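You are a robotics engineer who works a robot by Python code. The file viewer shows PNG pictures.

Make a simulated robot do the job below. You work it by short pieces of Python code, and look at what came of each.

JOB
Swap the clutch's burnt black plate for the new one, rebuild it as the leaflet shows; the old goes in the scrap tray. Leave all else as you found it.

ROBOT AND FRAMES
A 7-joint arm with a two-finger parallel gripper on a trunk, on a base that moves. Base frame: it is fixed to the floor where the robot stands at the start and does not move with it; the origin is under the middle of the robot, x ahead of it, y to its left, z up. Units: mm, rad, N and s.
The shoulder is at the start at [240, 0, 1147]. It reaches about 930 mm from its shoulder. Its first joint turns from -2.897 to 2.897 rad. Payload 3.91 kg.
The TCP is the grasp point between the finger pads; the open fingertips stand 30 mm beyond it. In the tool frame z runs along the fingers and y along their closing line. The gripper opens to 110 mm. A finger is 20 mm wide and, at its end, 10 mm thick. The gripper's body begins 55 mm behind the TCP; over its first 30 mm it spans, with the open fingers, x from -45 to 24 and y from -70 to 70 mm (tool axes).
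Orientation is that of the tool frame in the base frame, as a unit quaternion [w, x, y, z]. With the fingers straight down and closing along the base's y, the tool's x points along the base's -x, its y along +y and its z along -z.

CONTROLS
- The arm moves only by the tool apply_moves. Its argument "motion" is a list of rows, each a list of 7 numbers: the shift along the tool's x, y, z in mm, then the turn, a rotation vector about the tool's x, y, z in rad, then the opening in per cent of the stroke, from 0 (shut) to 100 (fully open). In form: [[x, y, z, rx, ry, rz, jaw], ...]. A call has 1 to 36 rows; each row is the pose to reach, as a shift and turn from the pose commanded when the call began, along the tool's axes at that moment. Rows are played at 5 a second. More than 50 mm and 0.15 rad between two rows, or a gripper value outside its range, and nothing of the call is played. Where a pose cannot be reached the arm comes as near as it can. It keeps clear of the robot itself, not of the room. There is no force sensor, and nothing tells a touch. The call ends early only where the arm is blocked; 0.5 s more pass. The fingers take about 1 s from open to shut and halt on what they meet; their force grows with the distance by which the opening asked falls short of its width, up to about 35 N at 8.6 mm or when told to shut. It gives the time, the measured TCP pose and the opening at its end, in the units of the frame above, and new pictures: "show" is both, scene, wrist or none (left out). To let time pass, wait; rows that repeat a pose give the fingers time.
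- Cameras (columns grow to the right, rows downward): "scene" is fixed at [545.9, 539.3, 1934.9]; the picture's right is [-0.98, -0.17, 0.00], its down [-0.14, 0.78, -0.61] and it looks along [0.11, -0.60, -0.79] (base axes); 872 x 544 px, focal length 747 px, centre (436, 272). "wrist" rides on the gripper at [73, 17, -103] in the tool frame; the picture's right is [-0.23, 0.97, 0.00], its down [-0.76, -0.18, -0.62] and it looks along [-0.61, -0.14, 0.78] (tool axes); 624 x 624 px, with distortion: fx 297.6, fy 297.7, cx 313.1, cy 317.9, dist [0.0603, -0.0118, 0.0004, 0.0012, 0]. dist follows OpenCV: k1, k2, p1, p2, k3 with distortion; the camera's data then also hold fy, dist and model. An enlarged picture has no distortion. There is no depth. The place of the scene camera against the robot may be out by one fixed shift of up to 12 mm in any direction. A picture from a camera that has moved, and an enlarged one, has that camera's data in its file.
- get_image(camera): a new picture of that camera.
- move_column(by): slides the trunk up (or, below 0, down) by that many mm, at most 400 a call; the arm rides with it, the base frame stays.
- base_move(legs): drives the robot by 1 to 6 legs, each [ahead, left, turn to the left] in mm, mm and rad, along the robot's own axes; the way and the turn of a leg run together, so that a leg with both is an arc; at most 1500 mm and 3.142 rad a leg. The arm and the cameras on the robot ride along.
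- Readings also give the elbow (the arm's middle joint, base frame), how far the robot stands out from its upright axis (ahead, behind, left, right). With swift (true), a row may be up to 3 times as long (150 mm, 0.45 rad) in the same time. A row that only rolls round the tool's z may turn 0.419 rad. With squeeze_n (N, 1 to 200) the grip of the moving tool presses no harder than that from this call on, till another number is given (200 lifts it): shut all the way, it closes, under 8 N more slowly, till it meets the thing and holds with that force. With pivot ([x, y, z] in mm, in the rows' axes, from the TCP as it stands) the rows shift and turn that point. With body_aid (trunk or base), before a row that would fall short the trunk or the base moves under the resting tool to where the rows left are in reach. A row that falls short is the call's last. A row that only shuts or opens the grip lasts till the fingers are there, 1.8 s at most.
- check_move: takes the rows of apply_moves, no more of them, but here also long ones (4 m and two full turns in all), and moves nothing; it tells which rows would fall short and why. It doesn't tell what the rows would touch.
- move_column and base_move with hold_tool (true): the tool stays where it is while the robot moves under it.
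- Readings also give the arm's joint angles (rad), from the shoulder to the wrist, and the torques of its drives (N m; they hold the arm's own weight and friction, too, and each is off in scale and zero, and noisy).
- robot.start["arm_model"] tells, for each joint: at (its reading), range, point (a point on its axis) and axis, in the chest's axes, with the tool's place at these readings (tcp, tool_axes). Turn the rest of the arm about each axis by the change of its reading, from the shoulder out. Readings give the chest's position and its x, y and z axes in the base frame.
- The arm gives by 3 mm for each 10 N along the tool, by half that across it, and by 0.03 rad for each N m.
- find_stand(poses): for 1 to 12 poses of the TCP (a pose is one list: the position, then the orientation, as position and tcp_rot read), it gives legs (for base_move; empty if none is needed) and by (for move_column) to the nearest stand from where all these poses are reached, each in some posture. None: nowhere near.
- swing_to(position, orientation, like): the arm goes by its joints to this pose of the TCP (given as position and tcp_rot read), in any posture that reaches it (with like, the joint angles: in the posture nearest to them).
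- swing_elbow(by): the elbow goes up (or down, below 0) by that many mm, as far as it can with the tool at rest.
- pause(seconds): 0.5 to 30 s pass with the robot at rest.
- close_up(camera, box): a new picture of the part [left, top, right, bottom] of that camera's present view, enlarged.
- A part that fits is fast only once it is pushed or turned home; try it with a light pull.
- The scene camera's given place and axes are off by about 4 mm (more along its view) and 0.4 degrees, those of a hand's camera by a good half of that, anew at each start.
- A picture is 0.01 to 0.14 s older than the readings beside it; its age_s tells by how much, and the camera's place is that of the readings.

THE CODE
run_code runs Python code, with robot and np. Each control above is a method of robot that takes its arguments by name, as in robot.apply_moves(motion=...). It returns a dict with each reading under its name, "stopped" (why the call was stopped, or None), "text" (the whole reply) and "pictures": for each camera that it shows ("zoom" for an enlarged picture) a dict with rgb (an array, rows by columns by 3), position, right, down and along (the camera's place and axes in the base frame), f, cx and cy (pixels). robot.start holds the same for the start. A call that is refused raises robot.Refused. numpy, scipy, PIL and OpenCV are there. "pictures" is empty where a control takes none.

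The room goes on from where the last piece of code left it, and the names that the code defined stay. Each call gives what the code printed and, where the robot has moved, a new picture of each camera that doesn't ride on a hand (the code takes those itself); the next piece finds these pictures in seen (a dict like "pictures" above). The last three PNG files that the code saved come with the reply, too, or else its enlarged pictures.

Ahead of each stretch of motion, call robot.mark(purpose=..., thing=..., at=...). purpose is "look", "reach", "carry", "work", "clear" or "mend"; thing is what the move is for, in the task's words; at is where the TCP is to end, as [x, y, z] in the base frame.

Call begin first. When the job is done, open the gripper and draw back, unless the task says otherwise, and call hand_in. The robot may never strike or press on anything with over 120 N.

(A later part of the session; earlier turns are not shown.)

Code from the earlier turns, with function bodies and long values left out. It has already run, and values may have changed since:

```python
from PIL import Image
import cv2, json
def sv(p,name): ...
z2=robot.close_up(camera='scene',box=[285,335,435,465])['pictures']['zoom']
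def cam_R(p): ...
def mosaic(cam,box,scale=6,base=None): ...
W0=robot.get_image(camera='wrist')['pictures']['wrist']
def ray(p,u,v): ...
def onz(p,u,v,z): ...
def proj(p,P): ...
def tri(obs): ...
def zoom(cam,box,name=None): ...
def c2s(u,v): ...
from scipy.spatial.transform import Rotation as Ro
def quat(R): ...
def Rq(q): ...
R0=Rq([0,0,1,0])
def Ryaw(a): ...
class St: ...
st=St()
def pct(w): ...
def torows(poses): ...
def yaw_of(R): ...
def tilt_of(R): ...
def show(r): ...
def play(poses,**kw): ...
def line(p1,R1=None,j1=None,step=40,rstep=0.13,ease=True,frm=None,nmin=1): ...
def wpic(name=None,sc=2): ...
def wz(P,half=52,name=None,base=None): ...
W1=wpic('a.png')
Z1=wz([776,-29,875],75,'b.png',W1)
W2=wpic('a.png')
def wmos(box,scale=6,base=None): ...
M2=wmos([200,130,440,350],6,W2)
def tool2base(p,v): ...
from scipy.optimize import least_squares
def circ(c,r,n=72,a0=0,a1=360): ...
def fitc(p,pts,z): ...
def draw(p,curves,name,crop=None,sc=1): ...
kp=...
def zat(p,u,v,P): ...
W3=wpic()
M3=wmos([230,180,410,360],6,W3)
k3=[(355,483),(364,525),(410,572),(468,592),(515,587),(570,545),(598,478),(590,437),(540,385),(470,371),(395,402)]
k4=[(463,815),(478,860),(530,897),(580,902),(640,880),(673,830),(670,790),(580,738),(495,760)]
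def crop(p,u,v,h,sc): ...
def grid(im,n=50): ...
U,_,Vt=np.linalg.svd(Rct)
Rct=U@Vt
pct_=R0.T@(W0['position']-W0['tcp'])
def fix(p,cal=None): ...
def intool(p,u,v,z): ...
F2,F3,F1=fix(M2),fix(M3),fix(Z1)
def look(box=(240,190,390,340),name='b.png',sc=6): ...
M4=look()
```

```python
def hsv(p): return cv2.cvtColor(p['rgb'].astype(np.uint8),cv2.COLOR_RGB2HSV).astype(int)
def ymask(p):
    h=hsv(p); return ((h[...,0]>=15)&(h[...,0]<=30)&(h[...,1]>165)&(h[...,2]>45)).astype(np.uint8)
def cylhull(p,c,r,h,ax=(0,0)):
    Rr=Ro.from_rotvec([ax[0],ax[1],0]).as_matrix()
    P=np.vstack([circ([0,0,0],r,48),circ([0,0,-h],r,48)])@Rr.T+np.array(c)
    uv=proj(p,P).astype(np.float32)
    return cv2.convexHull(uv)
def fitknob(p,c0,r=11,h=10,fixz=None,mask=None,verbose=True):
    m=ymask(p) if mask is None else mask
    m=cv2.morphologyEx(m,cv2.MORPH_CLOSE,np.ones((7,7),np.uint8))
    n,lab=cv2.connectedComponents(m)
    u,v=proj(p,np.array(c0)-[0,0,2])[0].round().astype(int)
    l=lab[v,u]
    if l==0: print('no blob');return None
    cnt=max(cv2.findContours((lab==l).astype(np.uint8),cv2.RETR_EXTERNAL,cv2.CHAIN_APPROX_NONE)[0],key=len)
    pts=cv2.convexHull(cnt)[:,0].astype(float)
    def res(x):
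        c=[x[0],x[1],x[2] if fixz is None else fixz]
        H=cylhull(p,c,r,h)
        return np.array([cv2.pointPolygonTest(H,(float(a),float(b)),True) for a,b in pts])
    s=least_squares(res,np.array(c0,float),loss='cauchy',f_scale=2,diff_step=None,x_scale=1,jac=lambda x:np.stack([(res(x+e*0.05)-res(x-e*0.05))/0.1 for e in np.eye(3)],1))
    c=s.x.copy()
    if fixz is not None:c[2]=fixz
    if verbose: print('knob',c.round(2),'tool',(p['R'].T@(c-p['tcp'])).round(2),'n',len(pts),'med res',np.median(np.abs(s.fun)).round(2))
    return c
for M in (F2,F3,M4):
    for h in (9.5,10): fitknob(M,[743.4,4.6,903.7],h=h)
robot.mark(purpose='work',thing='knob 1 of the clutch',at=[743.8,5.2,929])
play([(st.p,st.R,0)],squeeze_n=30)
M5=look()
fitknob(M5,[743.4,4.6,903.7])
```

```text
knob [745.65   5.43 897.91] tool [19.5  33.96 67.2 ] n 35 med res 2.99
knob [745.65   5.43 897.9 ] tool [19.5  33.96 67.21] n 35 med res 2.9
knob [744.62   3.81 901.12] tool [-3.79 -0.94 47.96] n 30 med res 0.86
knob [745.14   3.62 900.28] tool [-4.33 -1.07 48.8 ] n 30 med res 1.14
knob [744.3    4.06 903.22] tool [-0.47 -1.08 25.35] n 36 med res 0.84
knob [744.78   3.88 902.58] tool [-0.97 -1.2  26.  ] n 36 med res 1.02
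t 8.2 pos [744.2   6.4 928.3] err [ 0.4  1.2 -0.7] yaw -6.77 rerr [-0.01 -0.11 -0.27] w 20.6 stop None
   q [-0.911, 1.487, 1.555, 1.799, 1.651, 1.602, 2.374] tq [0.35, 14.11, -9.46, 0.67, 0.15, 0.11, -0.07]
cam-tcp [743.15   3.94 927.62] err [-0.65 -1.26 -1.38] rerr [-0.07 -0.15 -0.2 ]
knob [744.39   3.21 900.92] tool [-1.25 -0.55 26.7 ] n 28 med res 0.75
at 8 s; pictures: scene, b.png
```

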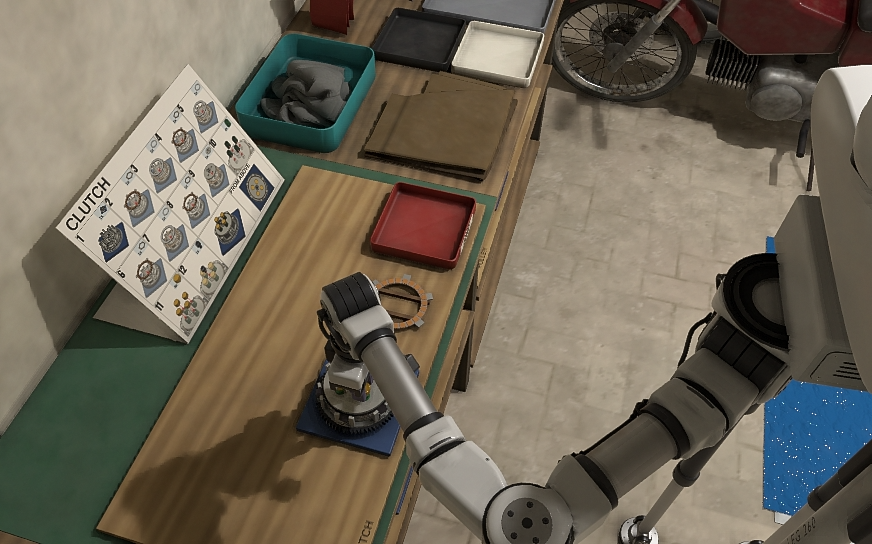

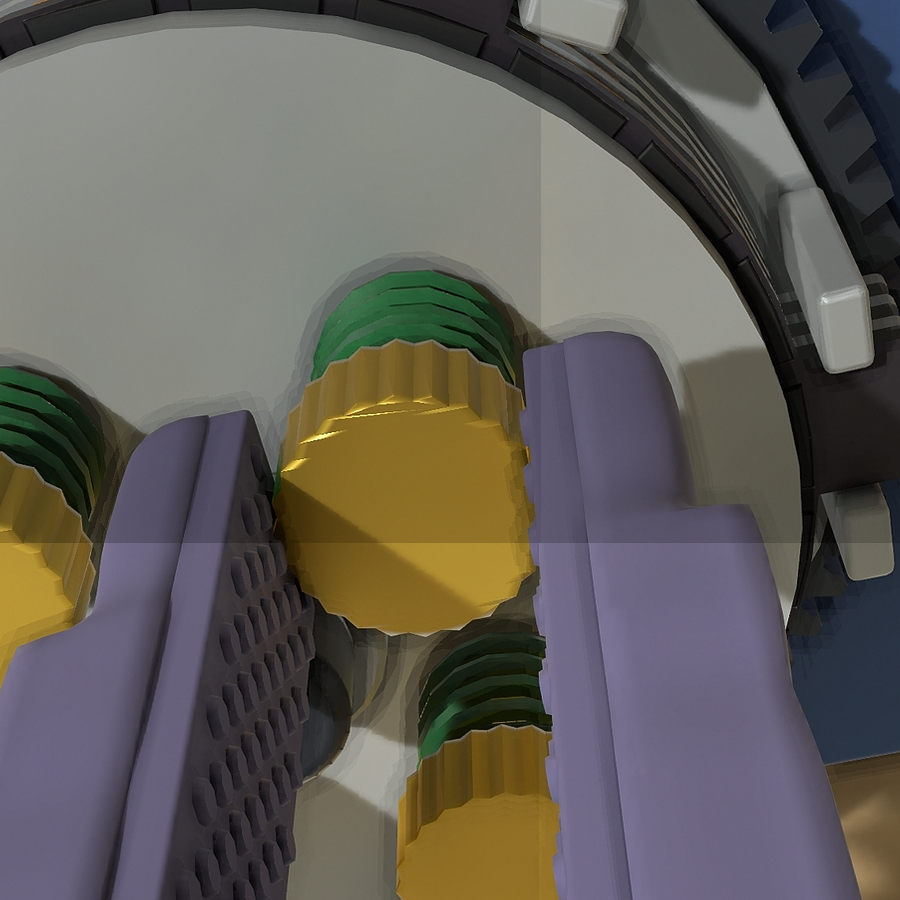

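```python
def shift(A,B,box):
    l,t,r,b=box
    a=cv2.cvtColor(A['rgb'],cv2.COLOR_RGB2GRAY).astype(np.float32);bb=cv2.cvtColor(B['rgb'],cv2.COLOR_RGB2GRAY).astype(np.float32)
    m=cv2.matchTemplate(bb,a[t:b,l:r],cv2.TM_CCOEFF_NORMED);_,s,_,loc=cv2.minMaxLoc(m)
    return loc[0]-l,loc[1]-t,round(s,2)
robot.mark(purpose='work',thing='knob 1 of the clutch',at=[743.8,4.6,932])
play(line([743.8,4.6,932],nmin=2))
M6=look()
print('post',shift(M5,M6,(770,180,890,390)),'knob',shift(M5,M6,(300,330,510,450)),'spring',shift(M5,M6,(330,250,500,330)),'other knob',shift(M5,M6,(390,650,530,820)))
```

```text
t 8.8 pos [744.2   6.3 928.3] err [ 0.4  1.7 -3.7] yaw -6.77 rerr [-0.01 -0.11 -0.27] w 20.6 stop None
   q [-0.909, 1.489, 1.555, 1.799, 1.649, 1.604, 2.372] tq [1.39, 16.63, -12.75, 1.58, -0.13, -0.32, -0.08]
cam-tcp [743.2    3.83 927.69] err [-0.6  -0.77 -4.31] rerr [-0.02 -0.07 -0.2 ]
post (0, 0, 1.0) knob (0, 0, 0.99) spring (0, 0, 1.0) other knob (0, 0, 0.99)
at 9 s; pictures: scene, b.png
```

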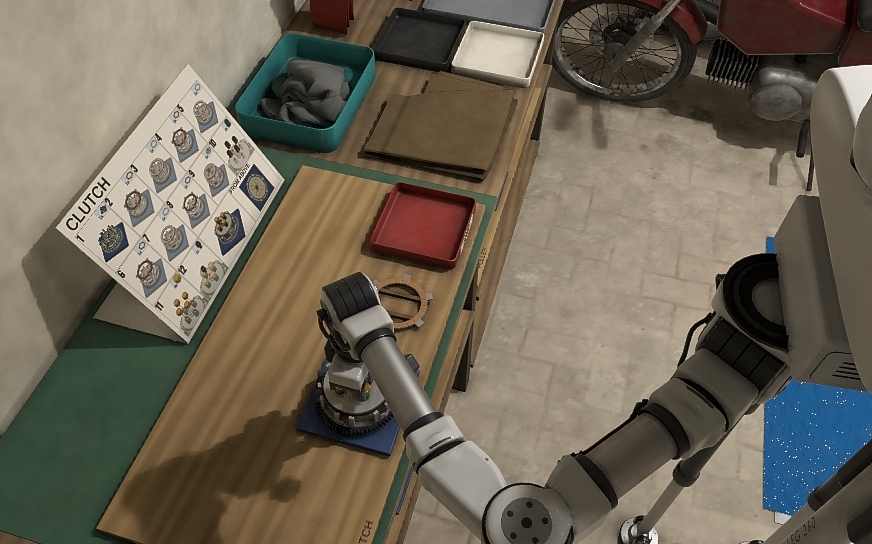

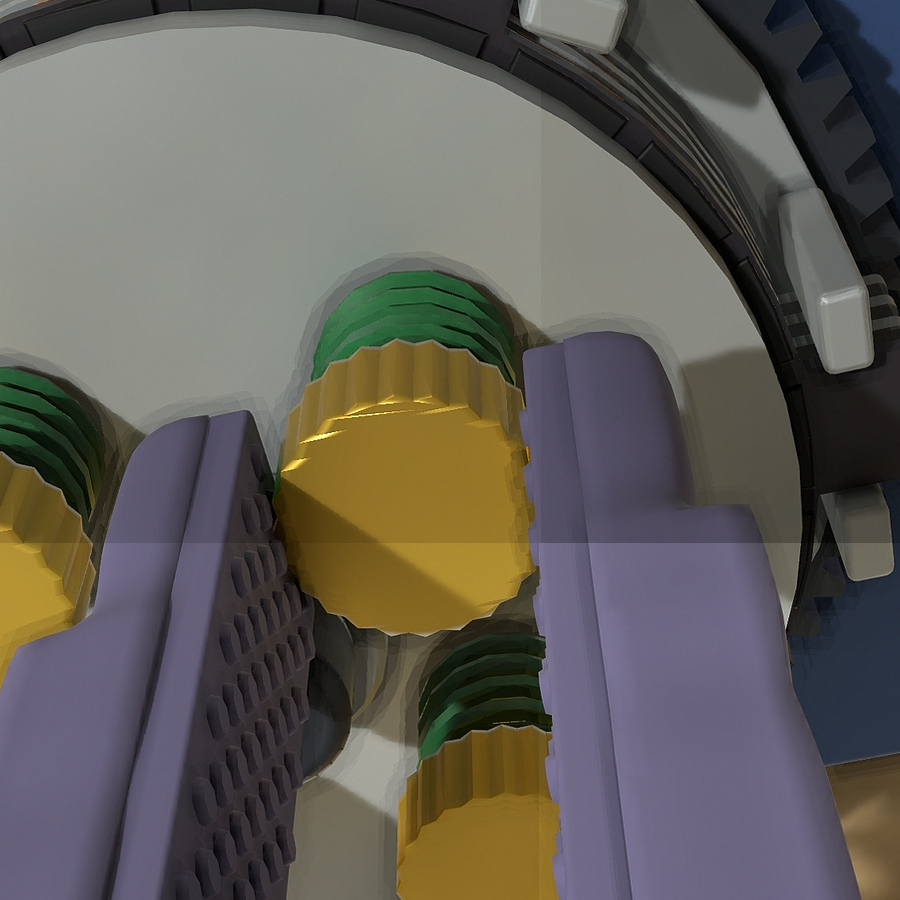

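```python
def turn(yaw0,yaw1,p1,stepdeg=20,jaw=None):
    n=max(1,int(np.ceil(abs(yaw1-yaw0)/stepdeg)));p0=st.p.copy();p1=np.array(p1,float)
    return [(p0+(p1-p0)*k/n,Ryaw(yaw0+(yaw1-yaw0)*k/n),st.jaw if jaw is None else jaw) for k in range(1,n+1)]
robot.mark(purpose='work',thing='knob 1 of the clutch',at=[743.8,4.6,930.5])
play(turn(-6.5,38.5,[743.8,4.6,930.5],8))
M7=look()
fitknob(M7,[743.4,4.6,903.7],h=9.5)
```

```text
t 10.4 pos [740.7   3.2 930.2] err [-3.1 -1.4 -0.3] yaw 37.81 rerr [-0.26  0.76 -0.69] w 20.2 stop None
   q [-0.908, 1.461, 1.536, 1.798, 1.656, 1.635, 1.595] tq [-1.33, 15.59, -10.88, -1.24, 1.67, -0.8, -0.08]
cam-tcp [739.82   3.23 930.28] err [-3.98 -1.37 -0.22] rerr [-0.21  0.77 -0.31]
knob [744.2    6.33 901.62] tool [-5.72 -0.43 28.59] n 41 med res 0.78
at 11 s; pictures: scene, b.png
```

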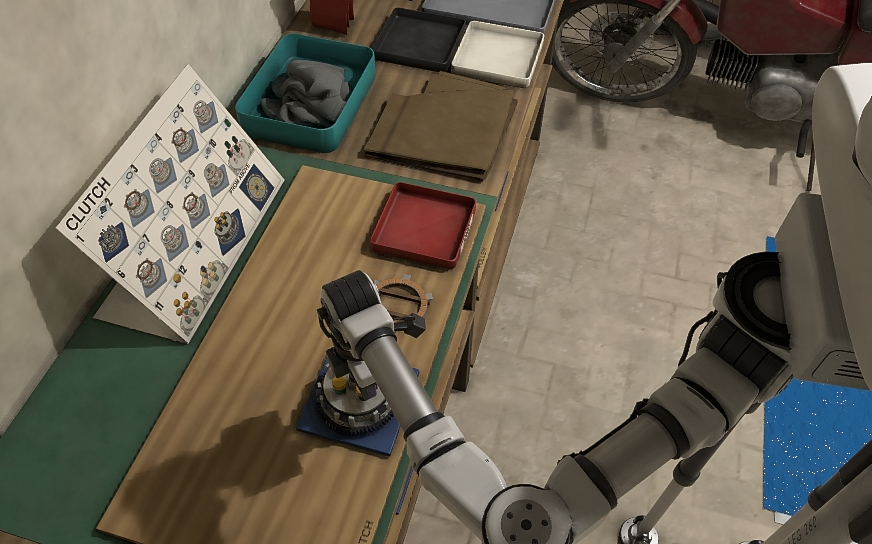

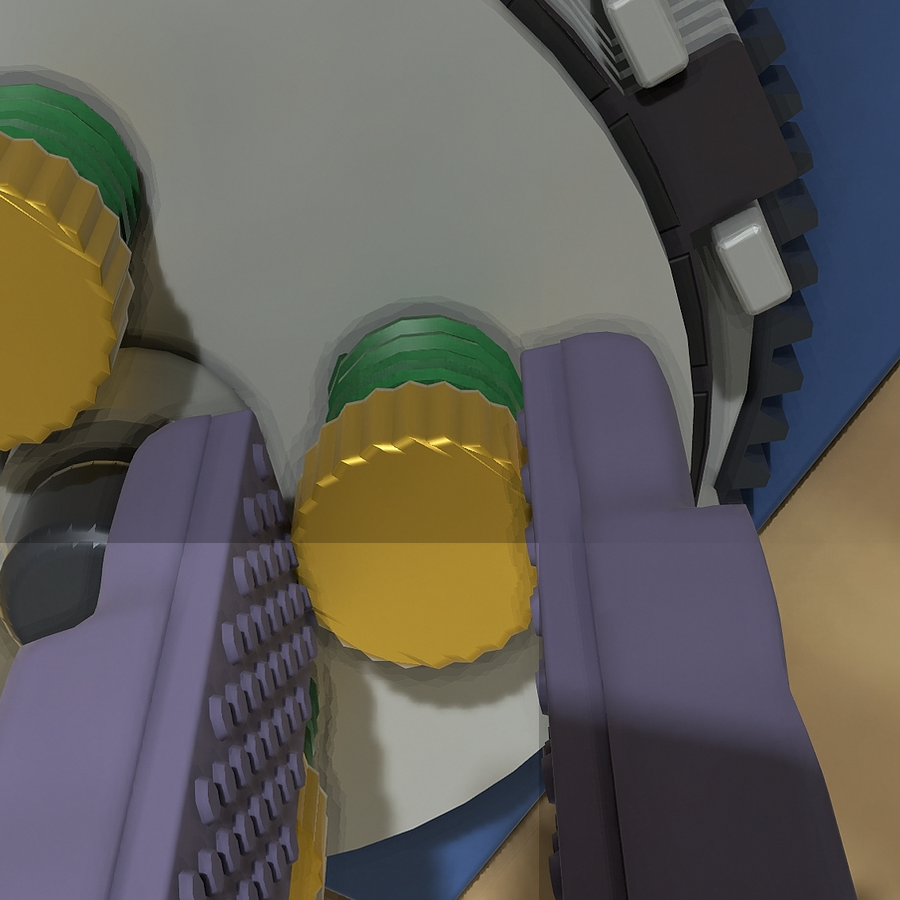

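```python
def topview(p,c,half,z=None,sc=12):
    z=c[2] if z is None else z
    n=int(2*half*sc)
    jj,ii=np.meshgrid(np.arange(n),np.arange(n))
    # picture: up = +x, left = +y
    P=np.stack([c[0]+half-ii/sc,c[1]+half-jj/sc,np.full(ii.shape,z,float)],-1).reshape(-1,3)
    uv=proj(p,P).reshape(n,n,2).astype(np.float32)
    return cv2.remap(p['rgb'].astype(np.uint8),uv[...,0],uv[...,1],cv2.INTER_CUBIC)
def enh(im):
    g=cv2.cvtColor(im,cv2.COLOR_RGB2GRAY).astype(np.float32);d=g-cv2.GaussianBlur(g,(0,0),12)
    return np.repeat(np.clip(128+cv2.GaussianBlur(d,(0,0),1)*9,0,255).astype(np.uint8)[...,None],3,2)
M7b=look((170,150,420,380),'b.png')
ims=[topview(M,c,14,sc=18) for M,c in ((F3,[743.5,4.3,903]),(M6,[743.6,3.6,902]),(M7,[743.6,5.6,902.5]))]
Image.fromarray(np.vstack([np.hstack(ims),np.hstack([enh(i) for i in ims])])).save('a.png')
```

```text
cam-tcp [739.82   3.23 930.28] err [-3.98 -1.37 -0.22] rerr [-0.21  0.77 -0.31]
at 11 s; pictures: b.png, a.png
```

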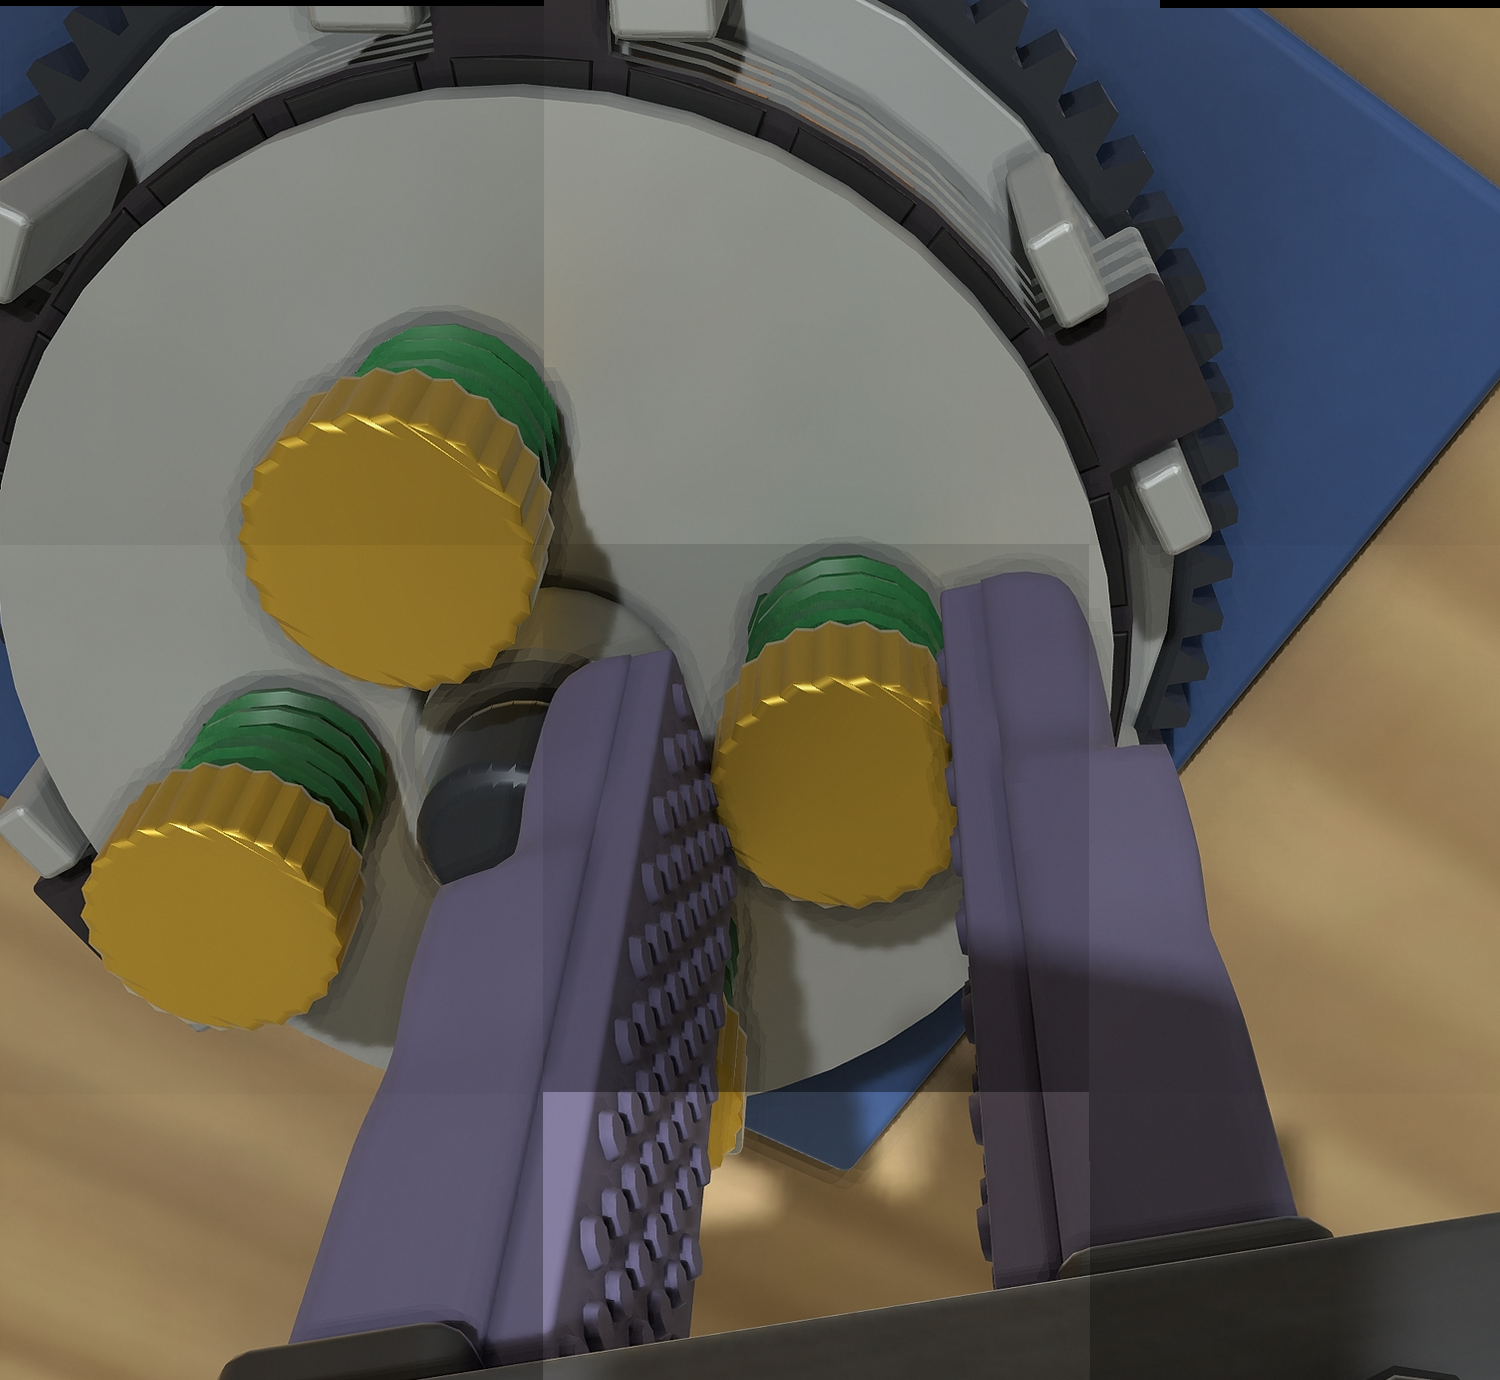

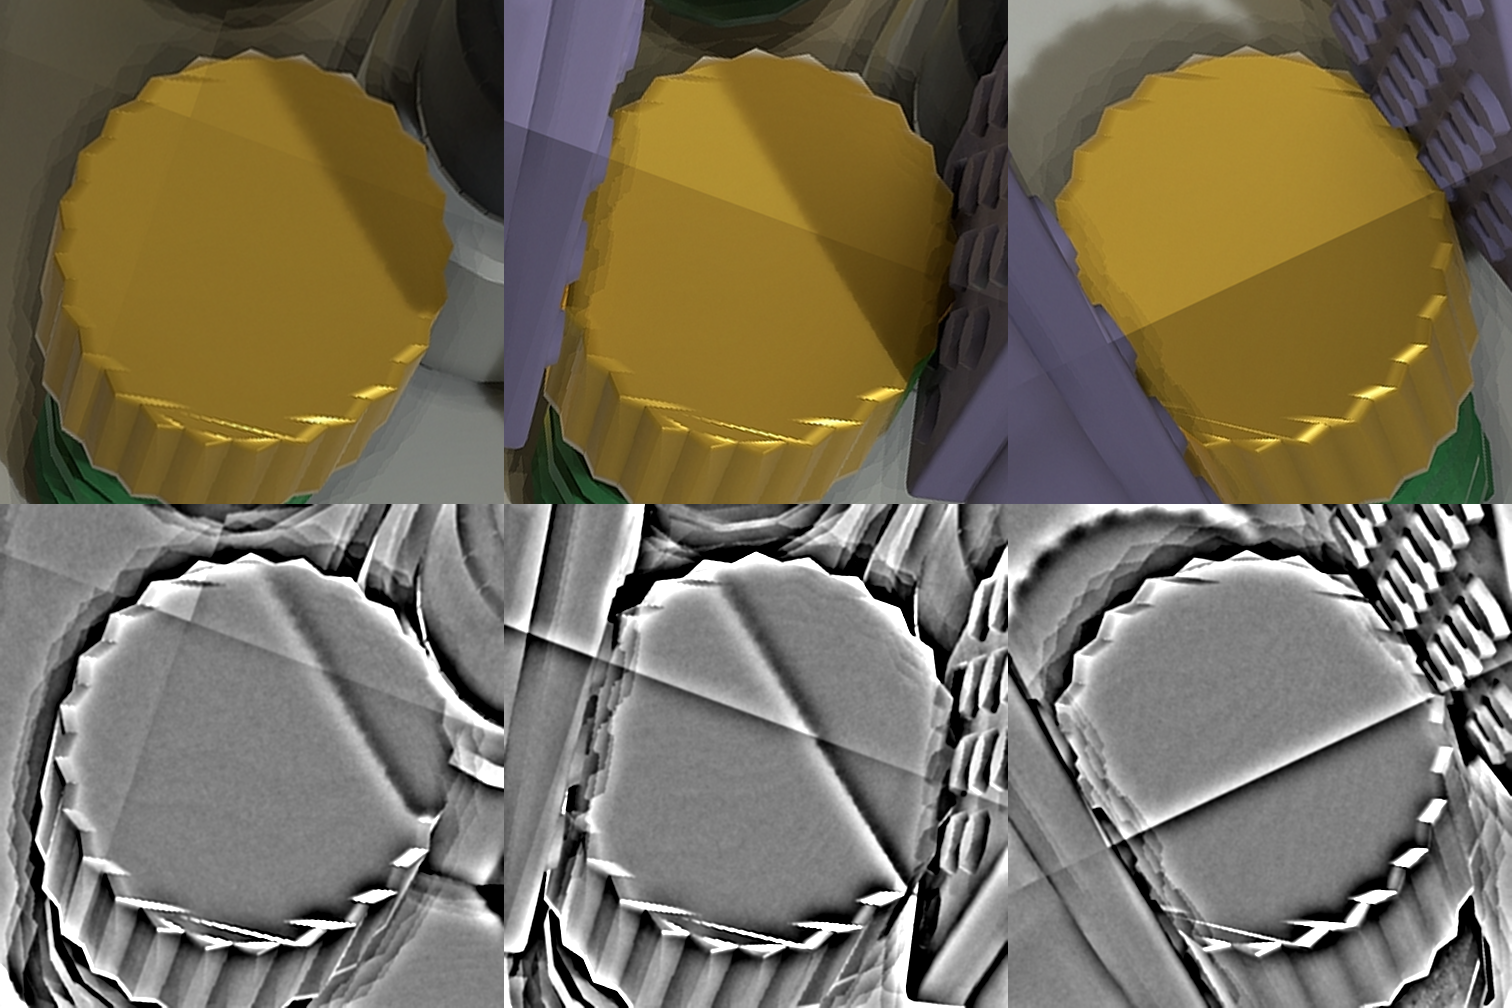

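```python
robot.mark(purpose='mend',thing='knob 1 of the clutch',at=[743.7,5.0,925])
ps=[(st.p.copy(),st.R,pct(29))]
st_p=st.p.copy()
ps+= [(np.array([743.7,5.0,931.]),Ryaw(y),pct(29)) for y in (19,-1,-20)]
ps+= line([743.7,5.0,925],frm=ps[-1],nmin=2)
play(ps)
M8=look((200,170,400,360))
fitknob(M8,[743.4,4.6,903.7],h=9.5)
```

```text
t 12.3 pos [743.3   5.2 924.6] err [-0.4  0.2 -0.4] yaw -20.39 rerr [-0.11  0.02 -0.39] w 29.1 stop None
   q [-0.909, 1.491, 1.567, 1.796, 1.648, 1.593, 2.609] tq [0.79, 13.98, -9.5, 0.62, 0.06, 0.0, -0.02]
cam-tcp [742.69   4.57 924.41] err [-1.01 -0.43 -0.59] rerr [-0.04  0.11 -0.12]
knob [743.31   3.7  901.69] tool [-0.91 -0.57 22.72] n 37 med res 1.02
at 12 s; pictures: scene, b.png
```

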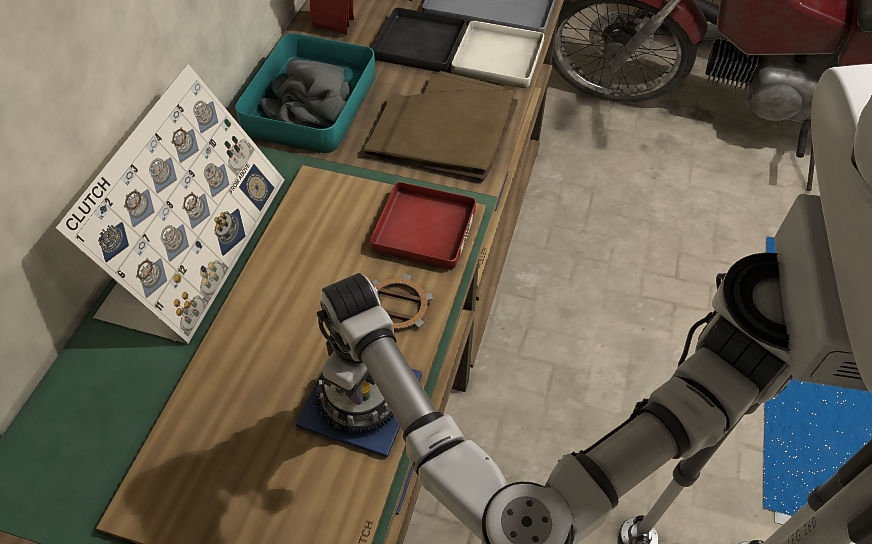

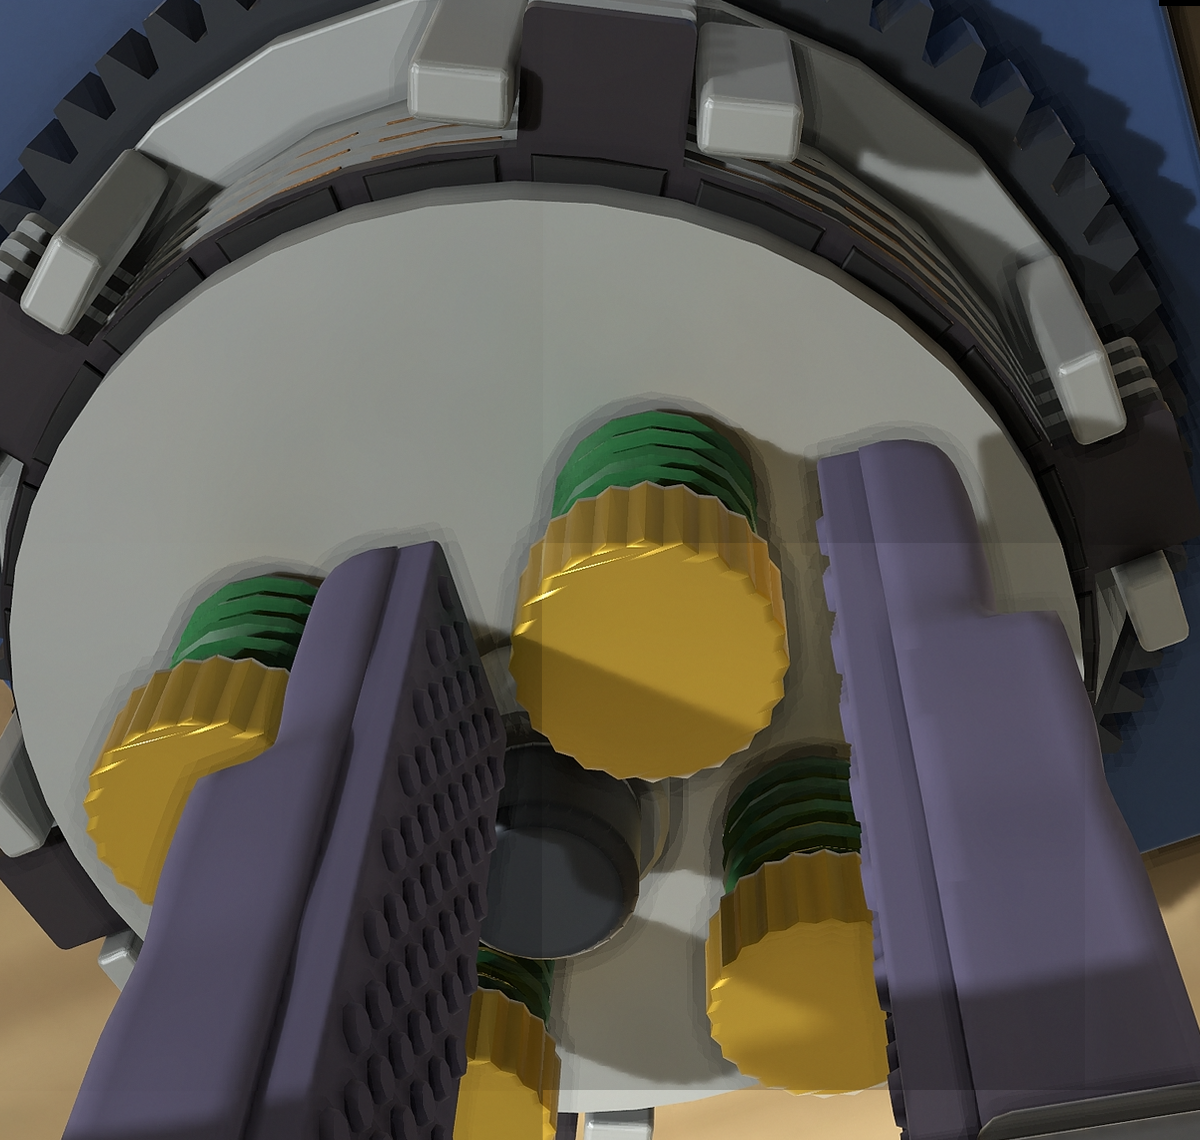

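```python
z2b=zoom('scene',[285,335,435,465])
a=z2['rgb'].astype(np.uint8);b=z2b['rgb'].astype(np.uint8)
Image.fromarray(np.vstack([b,(a//2+b//2)])).save('a.png')
```

```text
at 12 s; pictures: a.png
```

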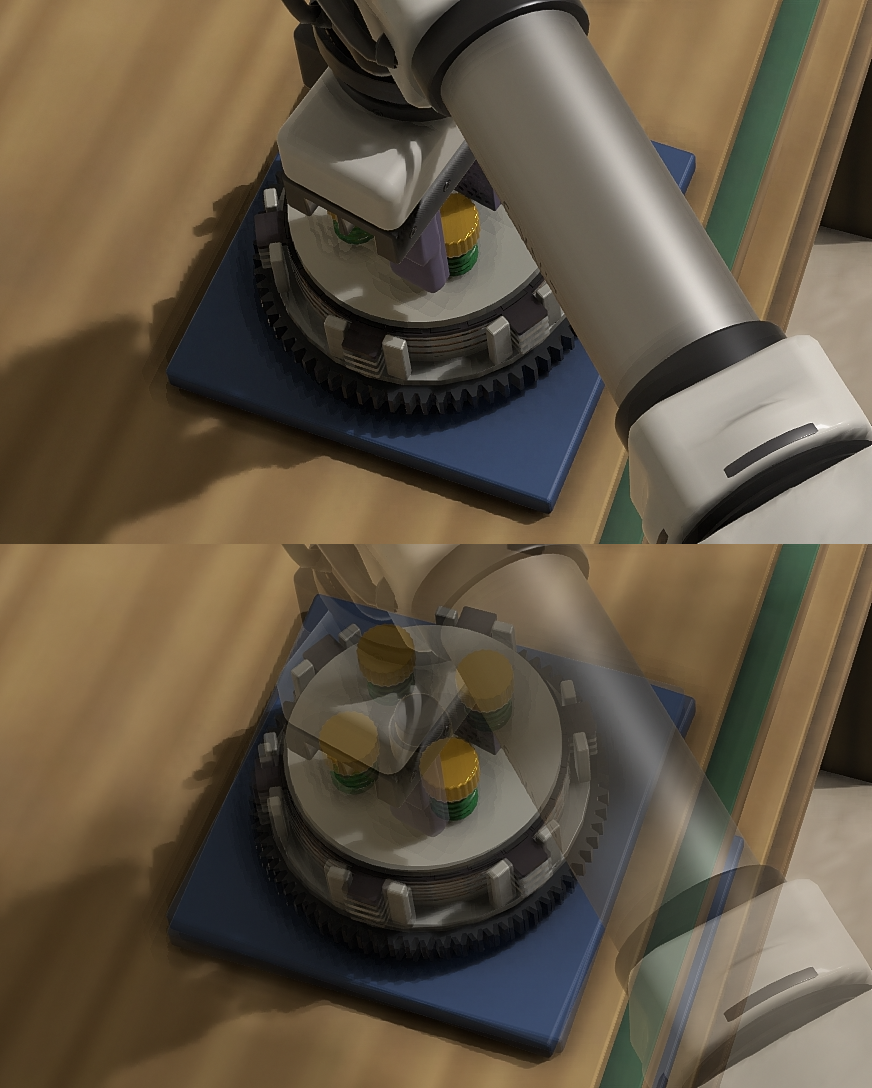

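```python
robot.mark(purpose='work',thing='knob 1 of the clutch',at=[744,4.6,930])
play([(st.p.copy(),st.R,0)],squeeze_n=35)
M9=look(name=None)
play(line([743.9,4.6,929.8],nmin=3))
M10=look()
print('post',shift(M9,M10,(780,200,890,340)),'knob',shift(M9,M10,(300,350,510,470)),'spring',shift(M9,M10,(330,270,500,350)))
z2c=zoom('scene',[285,335,435,465]);print('base',shift(z2b,z2c,(150,350,230,420)),shift(z2b,z2c,(510,460,600,530)))
```

```text
t 13.1 pos [742.9   5.4 924.4] err [-0.8  0.4 -0.6] yaw -20.39 rerr [-0.21  0.15 -0.39] w 20.2 stop None
   q [-0.911, 1.489, 1.567, 1.796, 1.644, 1.592, 2.611] tq [-0.74, 14.73, -9.35, 0.16, 0.6, 0.35, -0.08]
cam-tcp [742.9    3.91 924.33] err [-0.8  -1.09 -0.67] rerr [-0.22  0.21 -0.24]
t 13.8 pos [743.    5.4 924.4] err [-0.9  0.8 -5.4] yaw -20.51 rerr [-0.19  0.27 -0.51] w 20.2 stop None
   q [-0.911, 1.491, 1.566, 1.798, 1.642, 1.593, 2.611] tq [0.82, 18.18, -13.54, -0.02, 0.54, -0.27, -0.07]
cam-tcp [742.45   4.3  925.54] err [-1.45 -0.3  -4.26] rerr [-0.15  0.34 -0.28]
post (0, -1, 0.99) knob (0, 0, 1.0) spring (0, 0, 1.0)
base (0, 0, 0.97) (0, 0, 1.0)
at 14 s; pictures: scene, b.png
```

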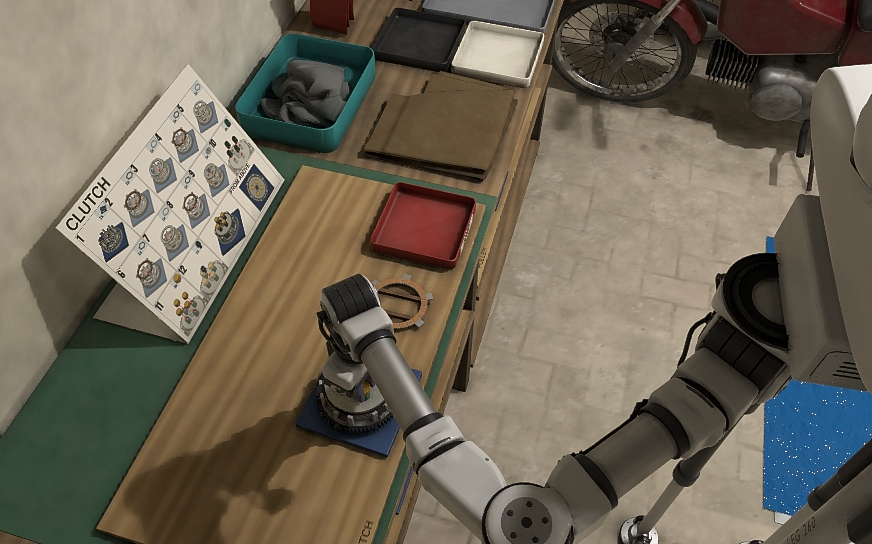

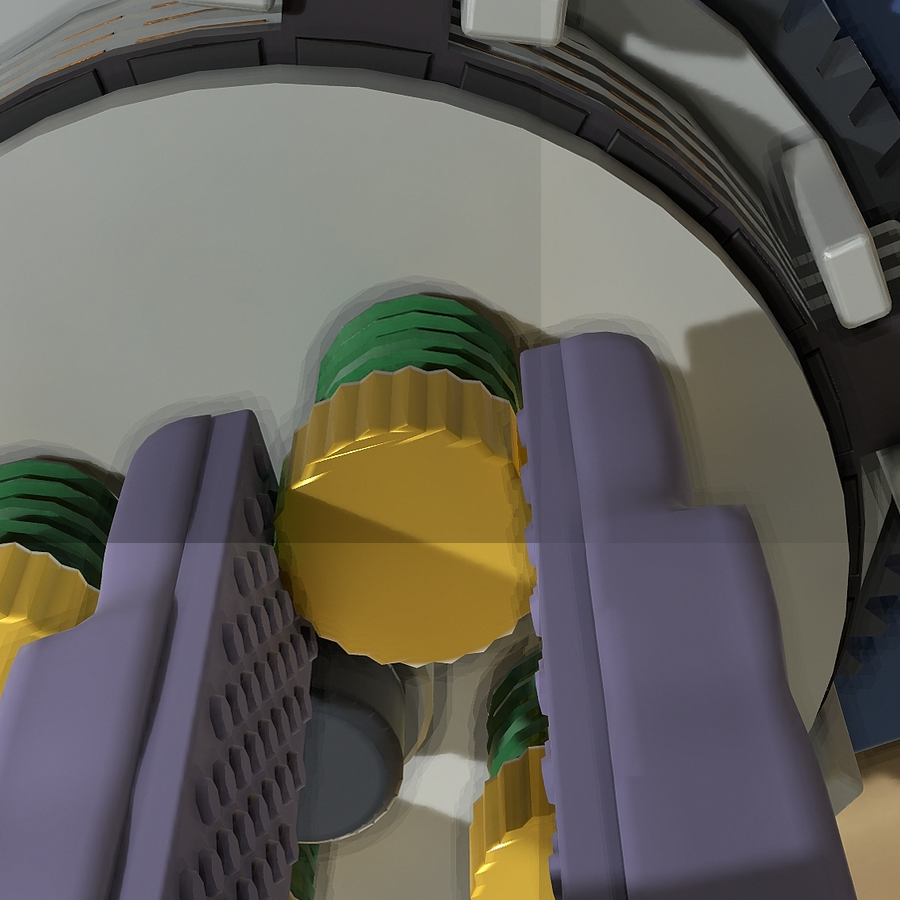

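```python
robot.mark(purpose='work',thing='knob 1 of the clutch',at=[743.6,4.6,932.5])
play(line([743.6,4.6,932.5],nmin=2))
M11=look()
print('post',shift(M9,M11,(780,200,890,340)),'knob',shift(M9,M11,(300,350,510,470)),'spring',shift(M9,M11,(330,270,500,350)))
z2c=zoom('scene',[285,335,435,465]);print('base',shift(z2b,z2c,(150,350,230,420)),shift(z2b,z2c,(510,460,600,530)))
```

```text
t 14.4 pos [743.    5.3 924.5] err [-0.6  0.7 -8. ] yaw -20.51 rerr [-0.05  0.36 -0.51] w 20.2 stop None
   q [-0.911, 1.492, 1.566, 1.798, 1.642, 1.595, 2.611] tq [0.17, 20.01, -16.81, 0.99, 0.21, -0.01, -0.16]
cam-tcp [742.55   4.28 925.55] err [-1.05 -0.32 -6.95] rerr [-0.03  0.43 -0.32]
post (0, 0, 0.99) knob (0, -1, 0.97) spring (0, 0, 1.0)
base (0, 0, 0.97) (0, 0, 1.0)
at 14 s; pictures: scene, b.png
```

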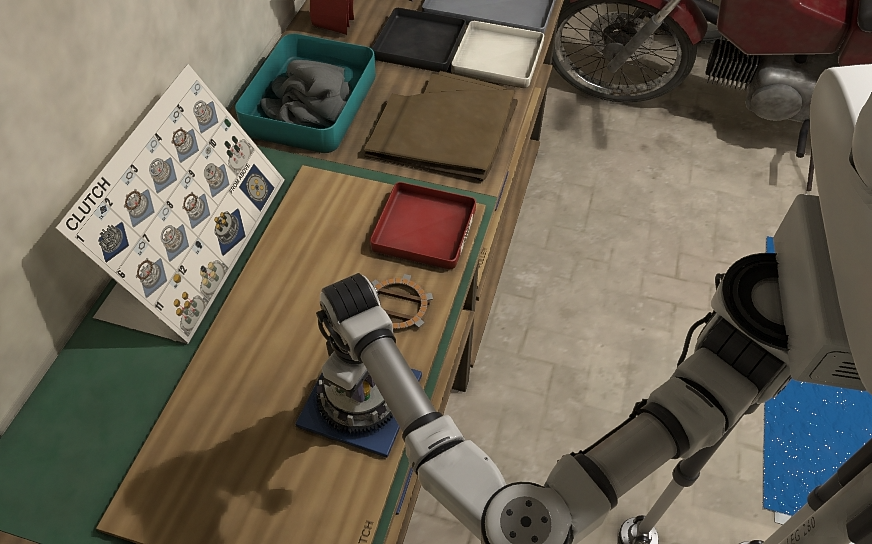

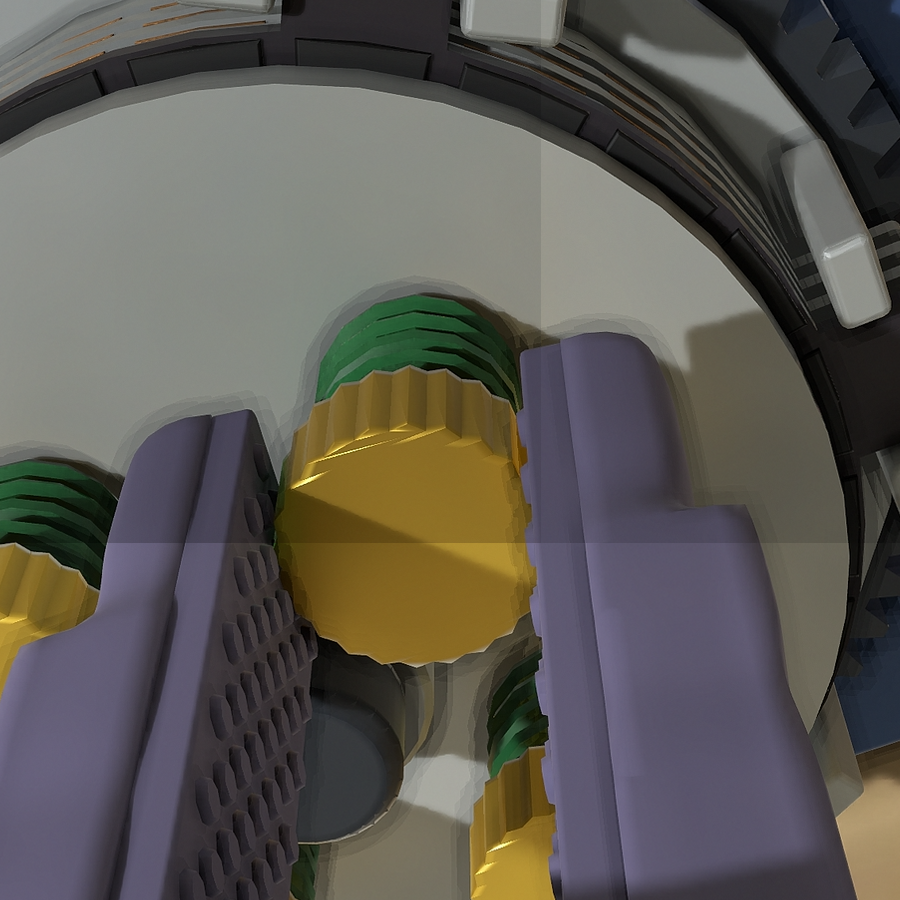

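```python
robot.mark(purpose='work',thing='knob 1 of the clutch',at=[743.4,4.6,925.3])
ps=line([743.4,4.6,925.3],nmin=2)
ps+=[(np.array([743.4,4.6,925.3]),Ryaw(y),0) for y in (-17.5,-15,-12.5)]
play(ps)
M12=look()
print('post',shift(M9,M12,(780,200,890,340)),'knob',shift(M9,M12,(300,350,510,470)),'spring',shift(M9,M12,(330,270,500,350)))
z2c=zoom('scene',[285,335,435,465]);print('base',shift(z2b,z2c,(150,350,230,420)),shift(z2b,z2c,(510,460,600,530)))
```

```text
t 15.7 pos [742.7   3.3 924.2] err [-0.7 -1.3 -1.1] yaw -13.21 rerr [ 0.01  0.11 -0.71] w 20.3 stop None
   q [-0.908, 1.491, 1.567, 1.794, 1.648, 1.593, 2.485] tq [0.95, 14.83, -10.53, -0.25, 0.22, -0.05, -0.3]
cam-tcp [744.32   4.18 923.78] err [ 0.92 -0.42 -1.52] rerr [-0.01  0.1  -0.55]
post (-3, 36, 0.93) knob (-4, -14, 0.73) spring (-4, -12, 0.96)
base (0, 0, 0.99) (0, 0, 1.0)
at 16 s; pictures: scene, b.png
```

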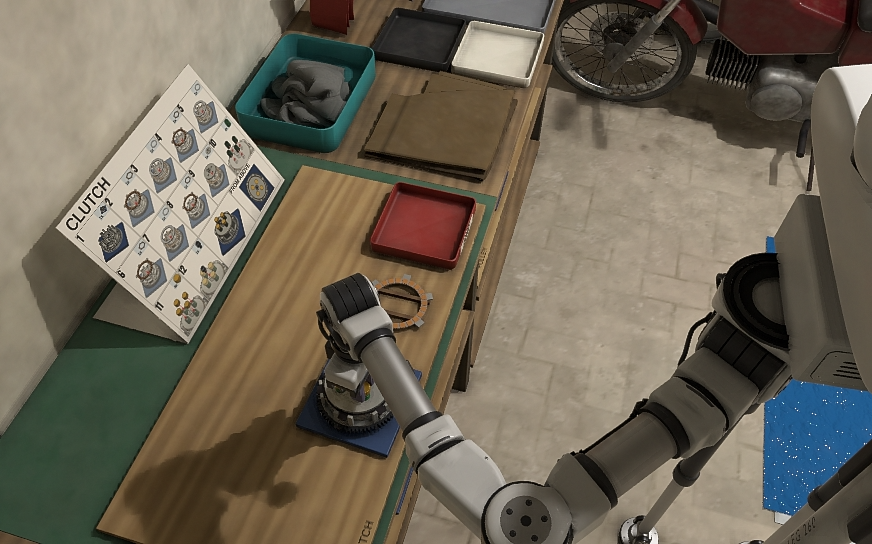

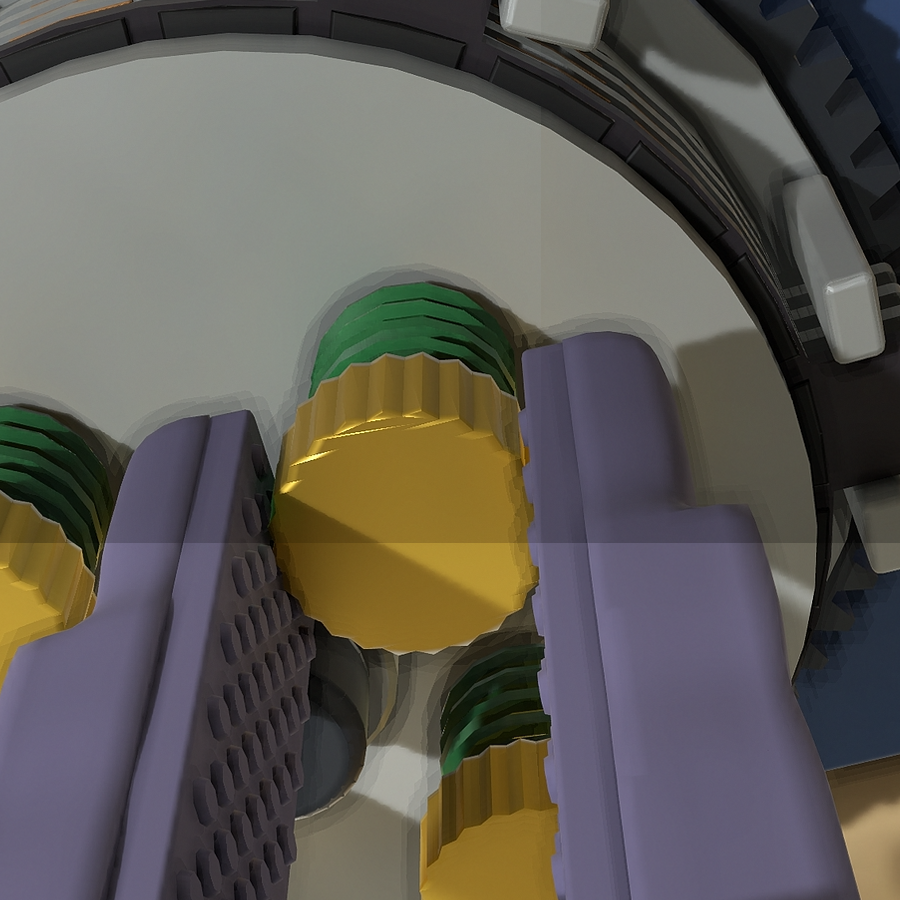

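```python
ims=[]
for M in (M6,M11,M12):
    c=fitknob(M,[743.6,4,902],h=9.5,fixz=M['tcp'][2]-(26 if M is M6 else 22.5))
    ims.append(topview(M,c,14,sc=18))
Image.fromarray(np.vstack([np.hstack(ims),np.hstack([enh(i) for i in ims])])).save('a.png')
```

```text
knob [743.87   3.3  901.69] tool [-0.7  -0.45 26.  ] n 31 med res 1.19
knob [743.31   3.37 903.05] tool [-1.19 -0.52 22.49] n 38 med res 1.65
knob [744.31   3.87 901.28] tool [-0.1 -0.3 22.5] n 32 med res 1.14
at 16 s; pictures: a.png
```

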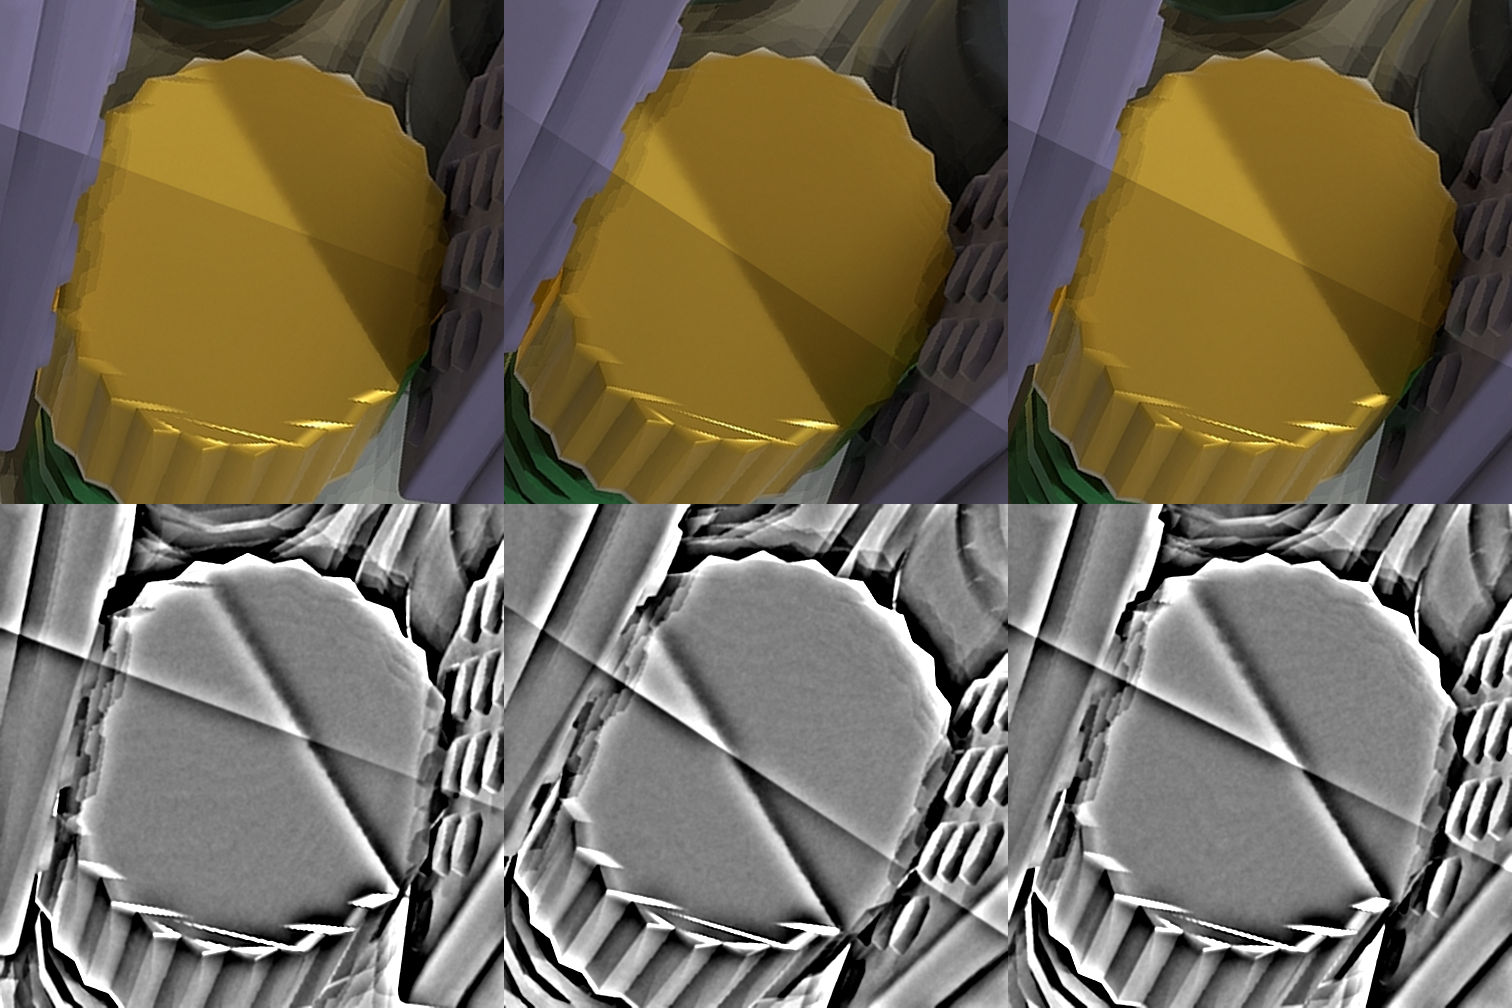

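```python
robot.mark(purpose='work',thing='knob 1 of the clutch',at=[743.6,4.5,936])
play(line([743.6,4.5,936],Ryaw(-13),step=2.5,ease=False))
M13=look()
print('post',shift(M12,M13,(780,200,890,380)),'knob',shift(M12,M13,(300,350,510,470)),'spring',shift(M12,M13,(330,270,500,340)))
z2c=zoom('scene',[285,335,435,465]);print('base',shift(z2b,z2c,(150,350,230,420)),shift(z2b,z2c,(510,460,600,530)))
```

```text
t 17.2 pos [742.9   2.9 929.1] err [-0.7 -1.6 -6.9] yaw -12.97 rerr [0.14 0.21 0.03] w 20.4 stop None
   q [-0.908, 1.499, 1.56, 1.796, 1.635, 1.6, 2.48] tq [1.01, 20.1, -17.13, 0.95, -0.14, 0.12, -0.08]
cam-tcp [745.1    4.24 930.67] err [ 1.5  -0.26 -5.33] rerr [0.01 0.28 0.14]
post (-9, -18, 0.98) knob (2, -31, 0.82) spring (-1, -23, 0.97)
base (0, 0, 0.99) (0, 0, 1.0)
at 17 s; pictures: scene, b.png
```

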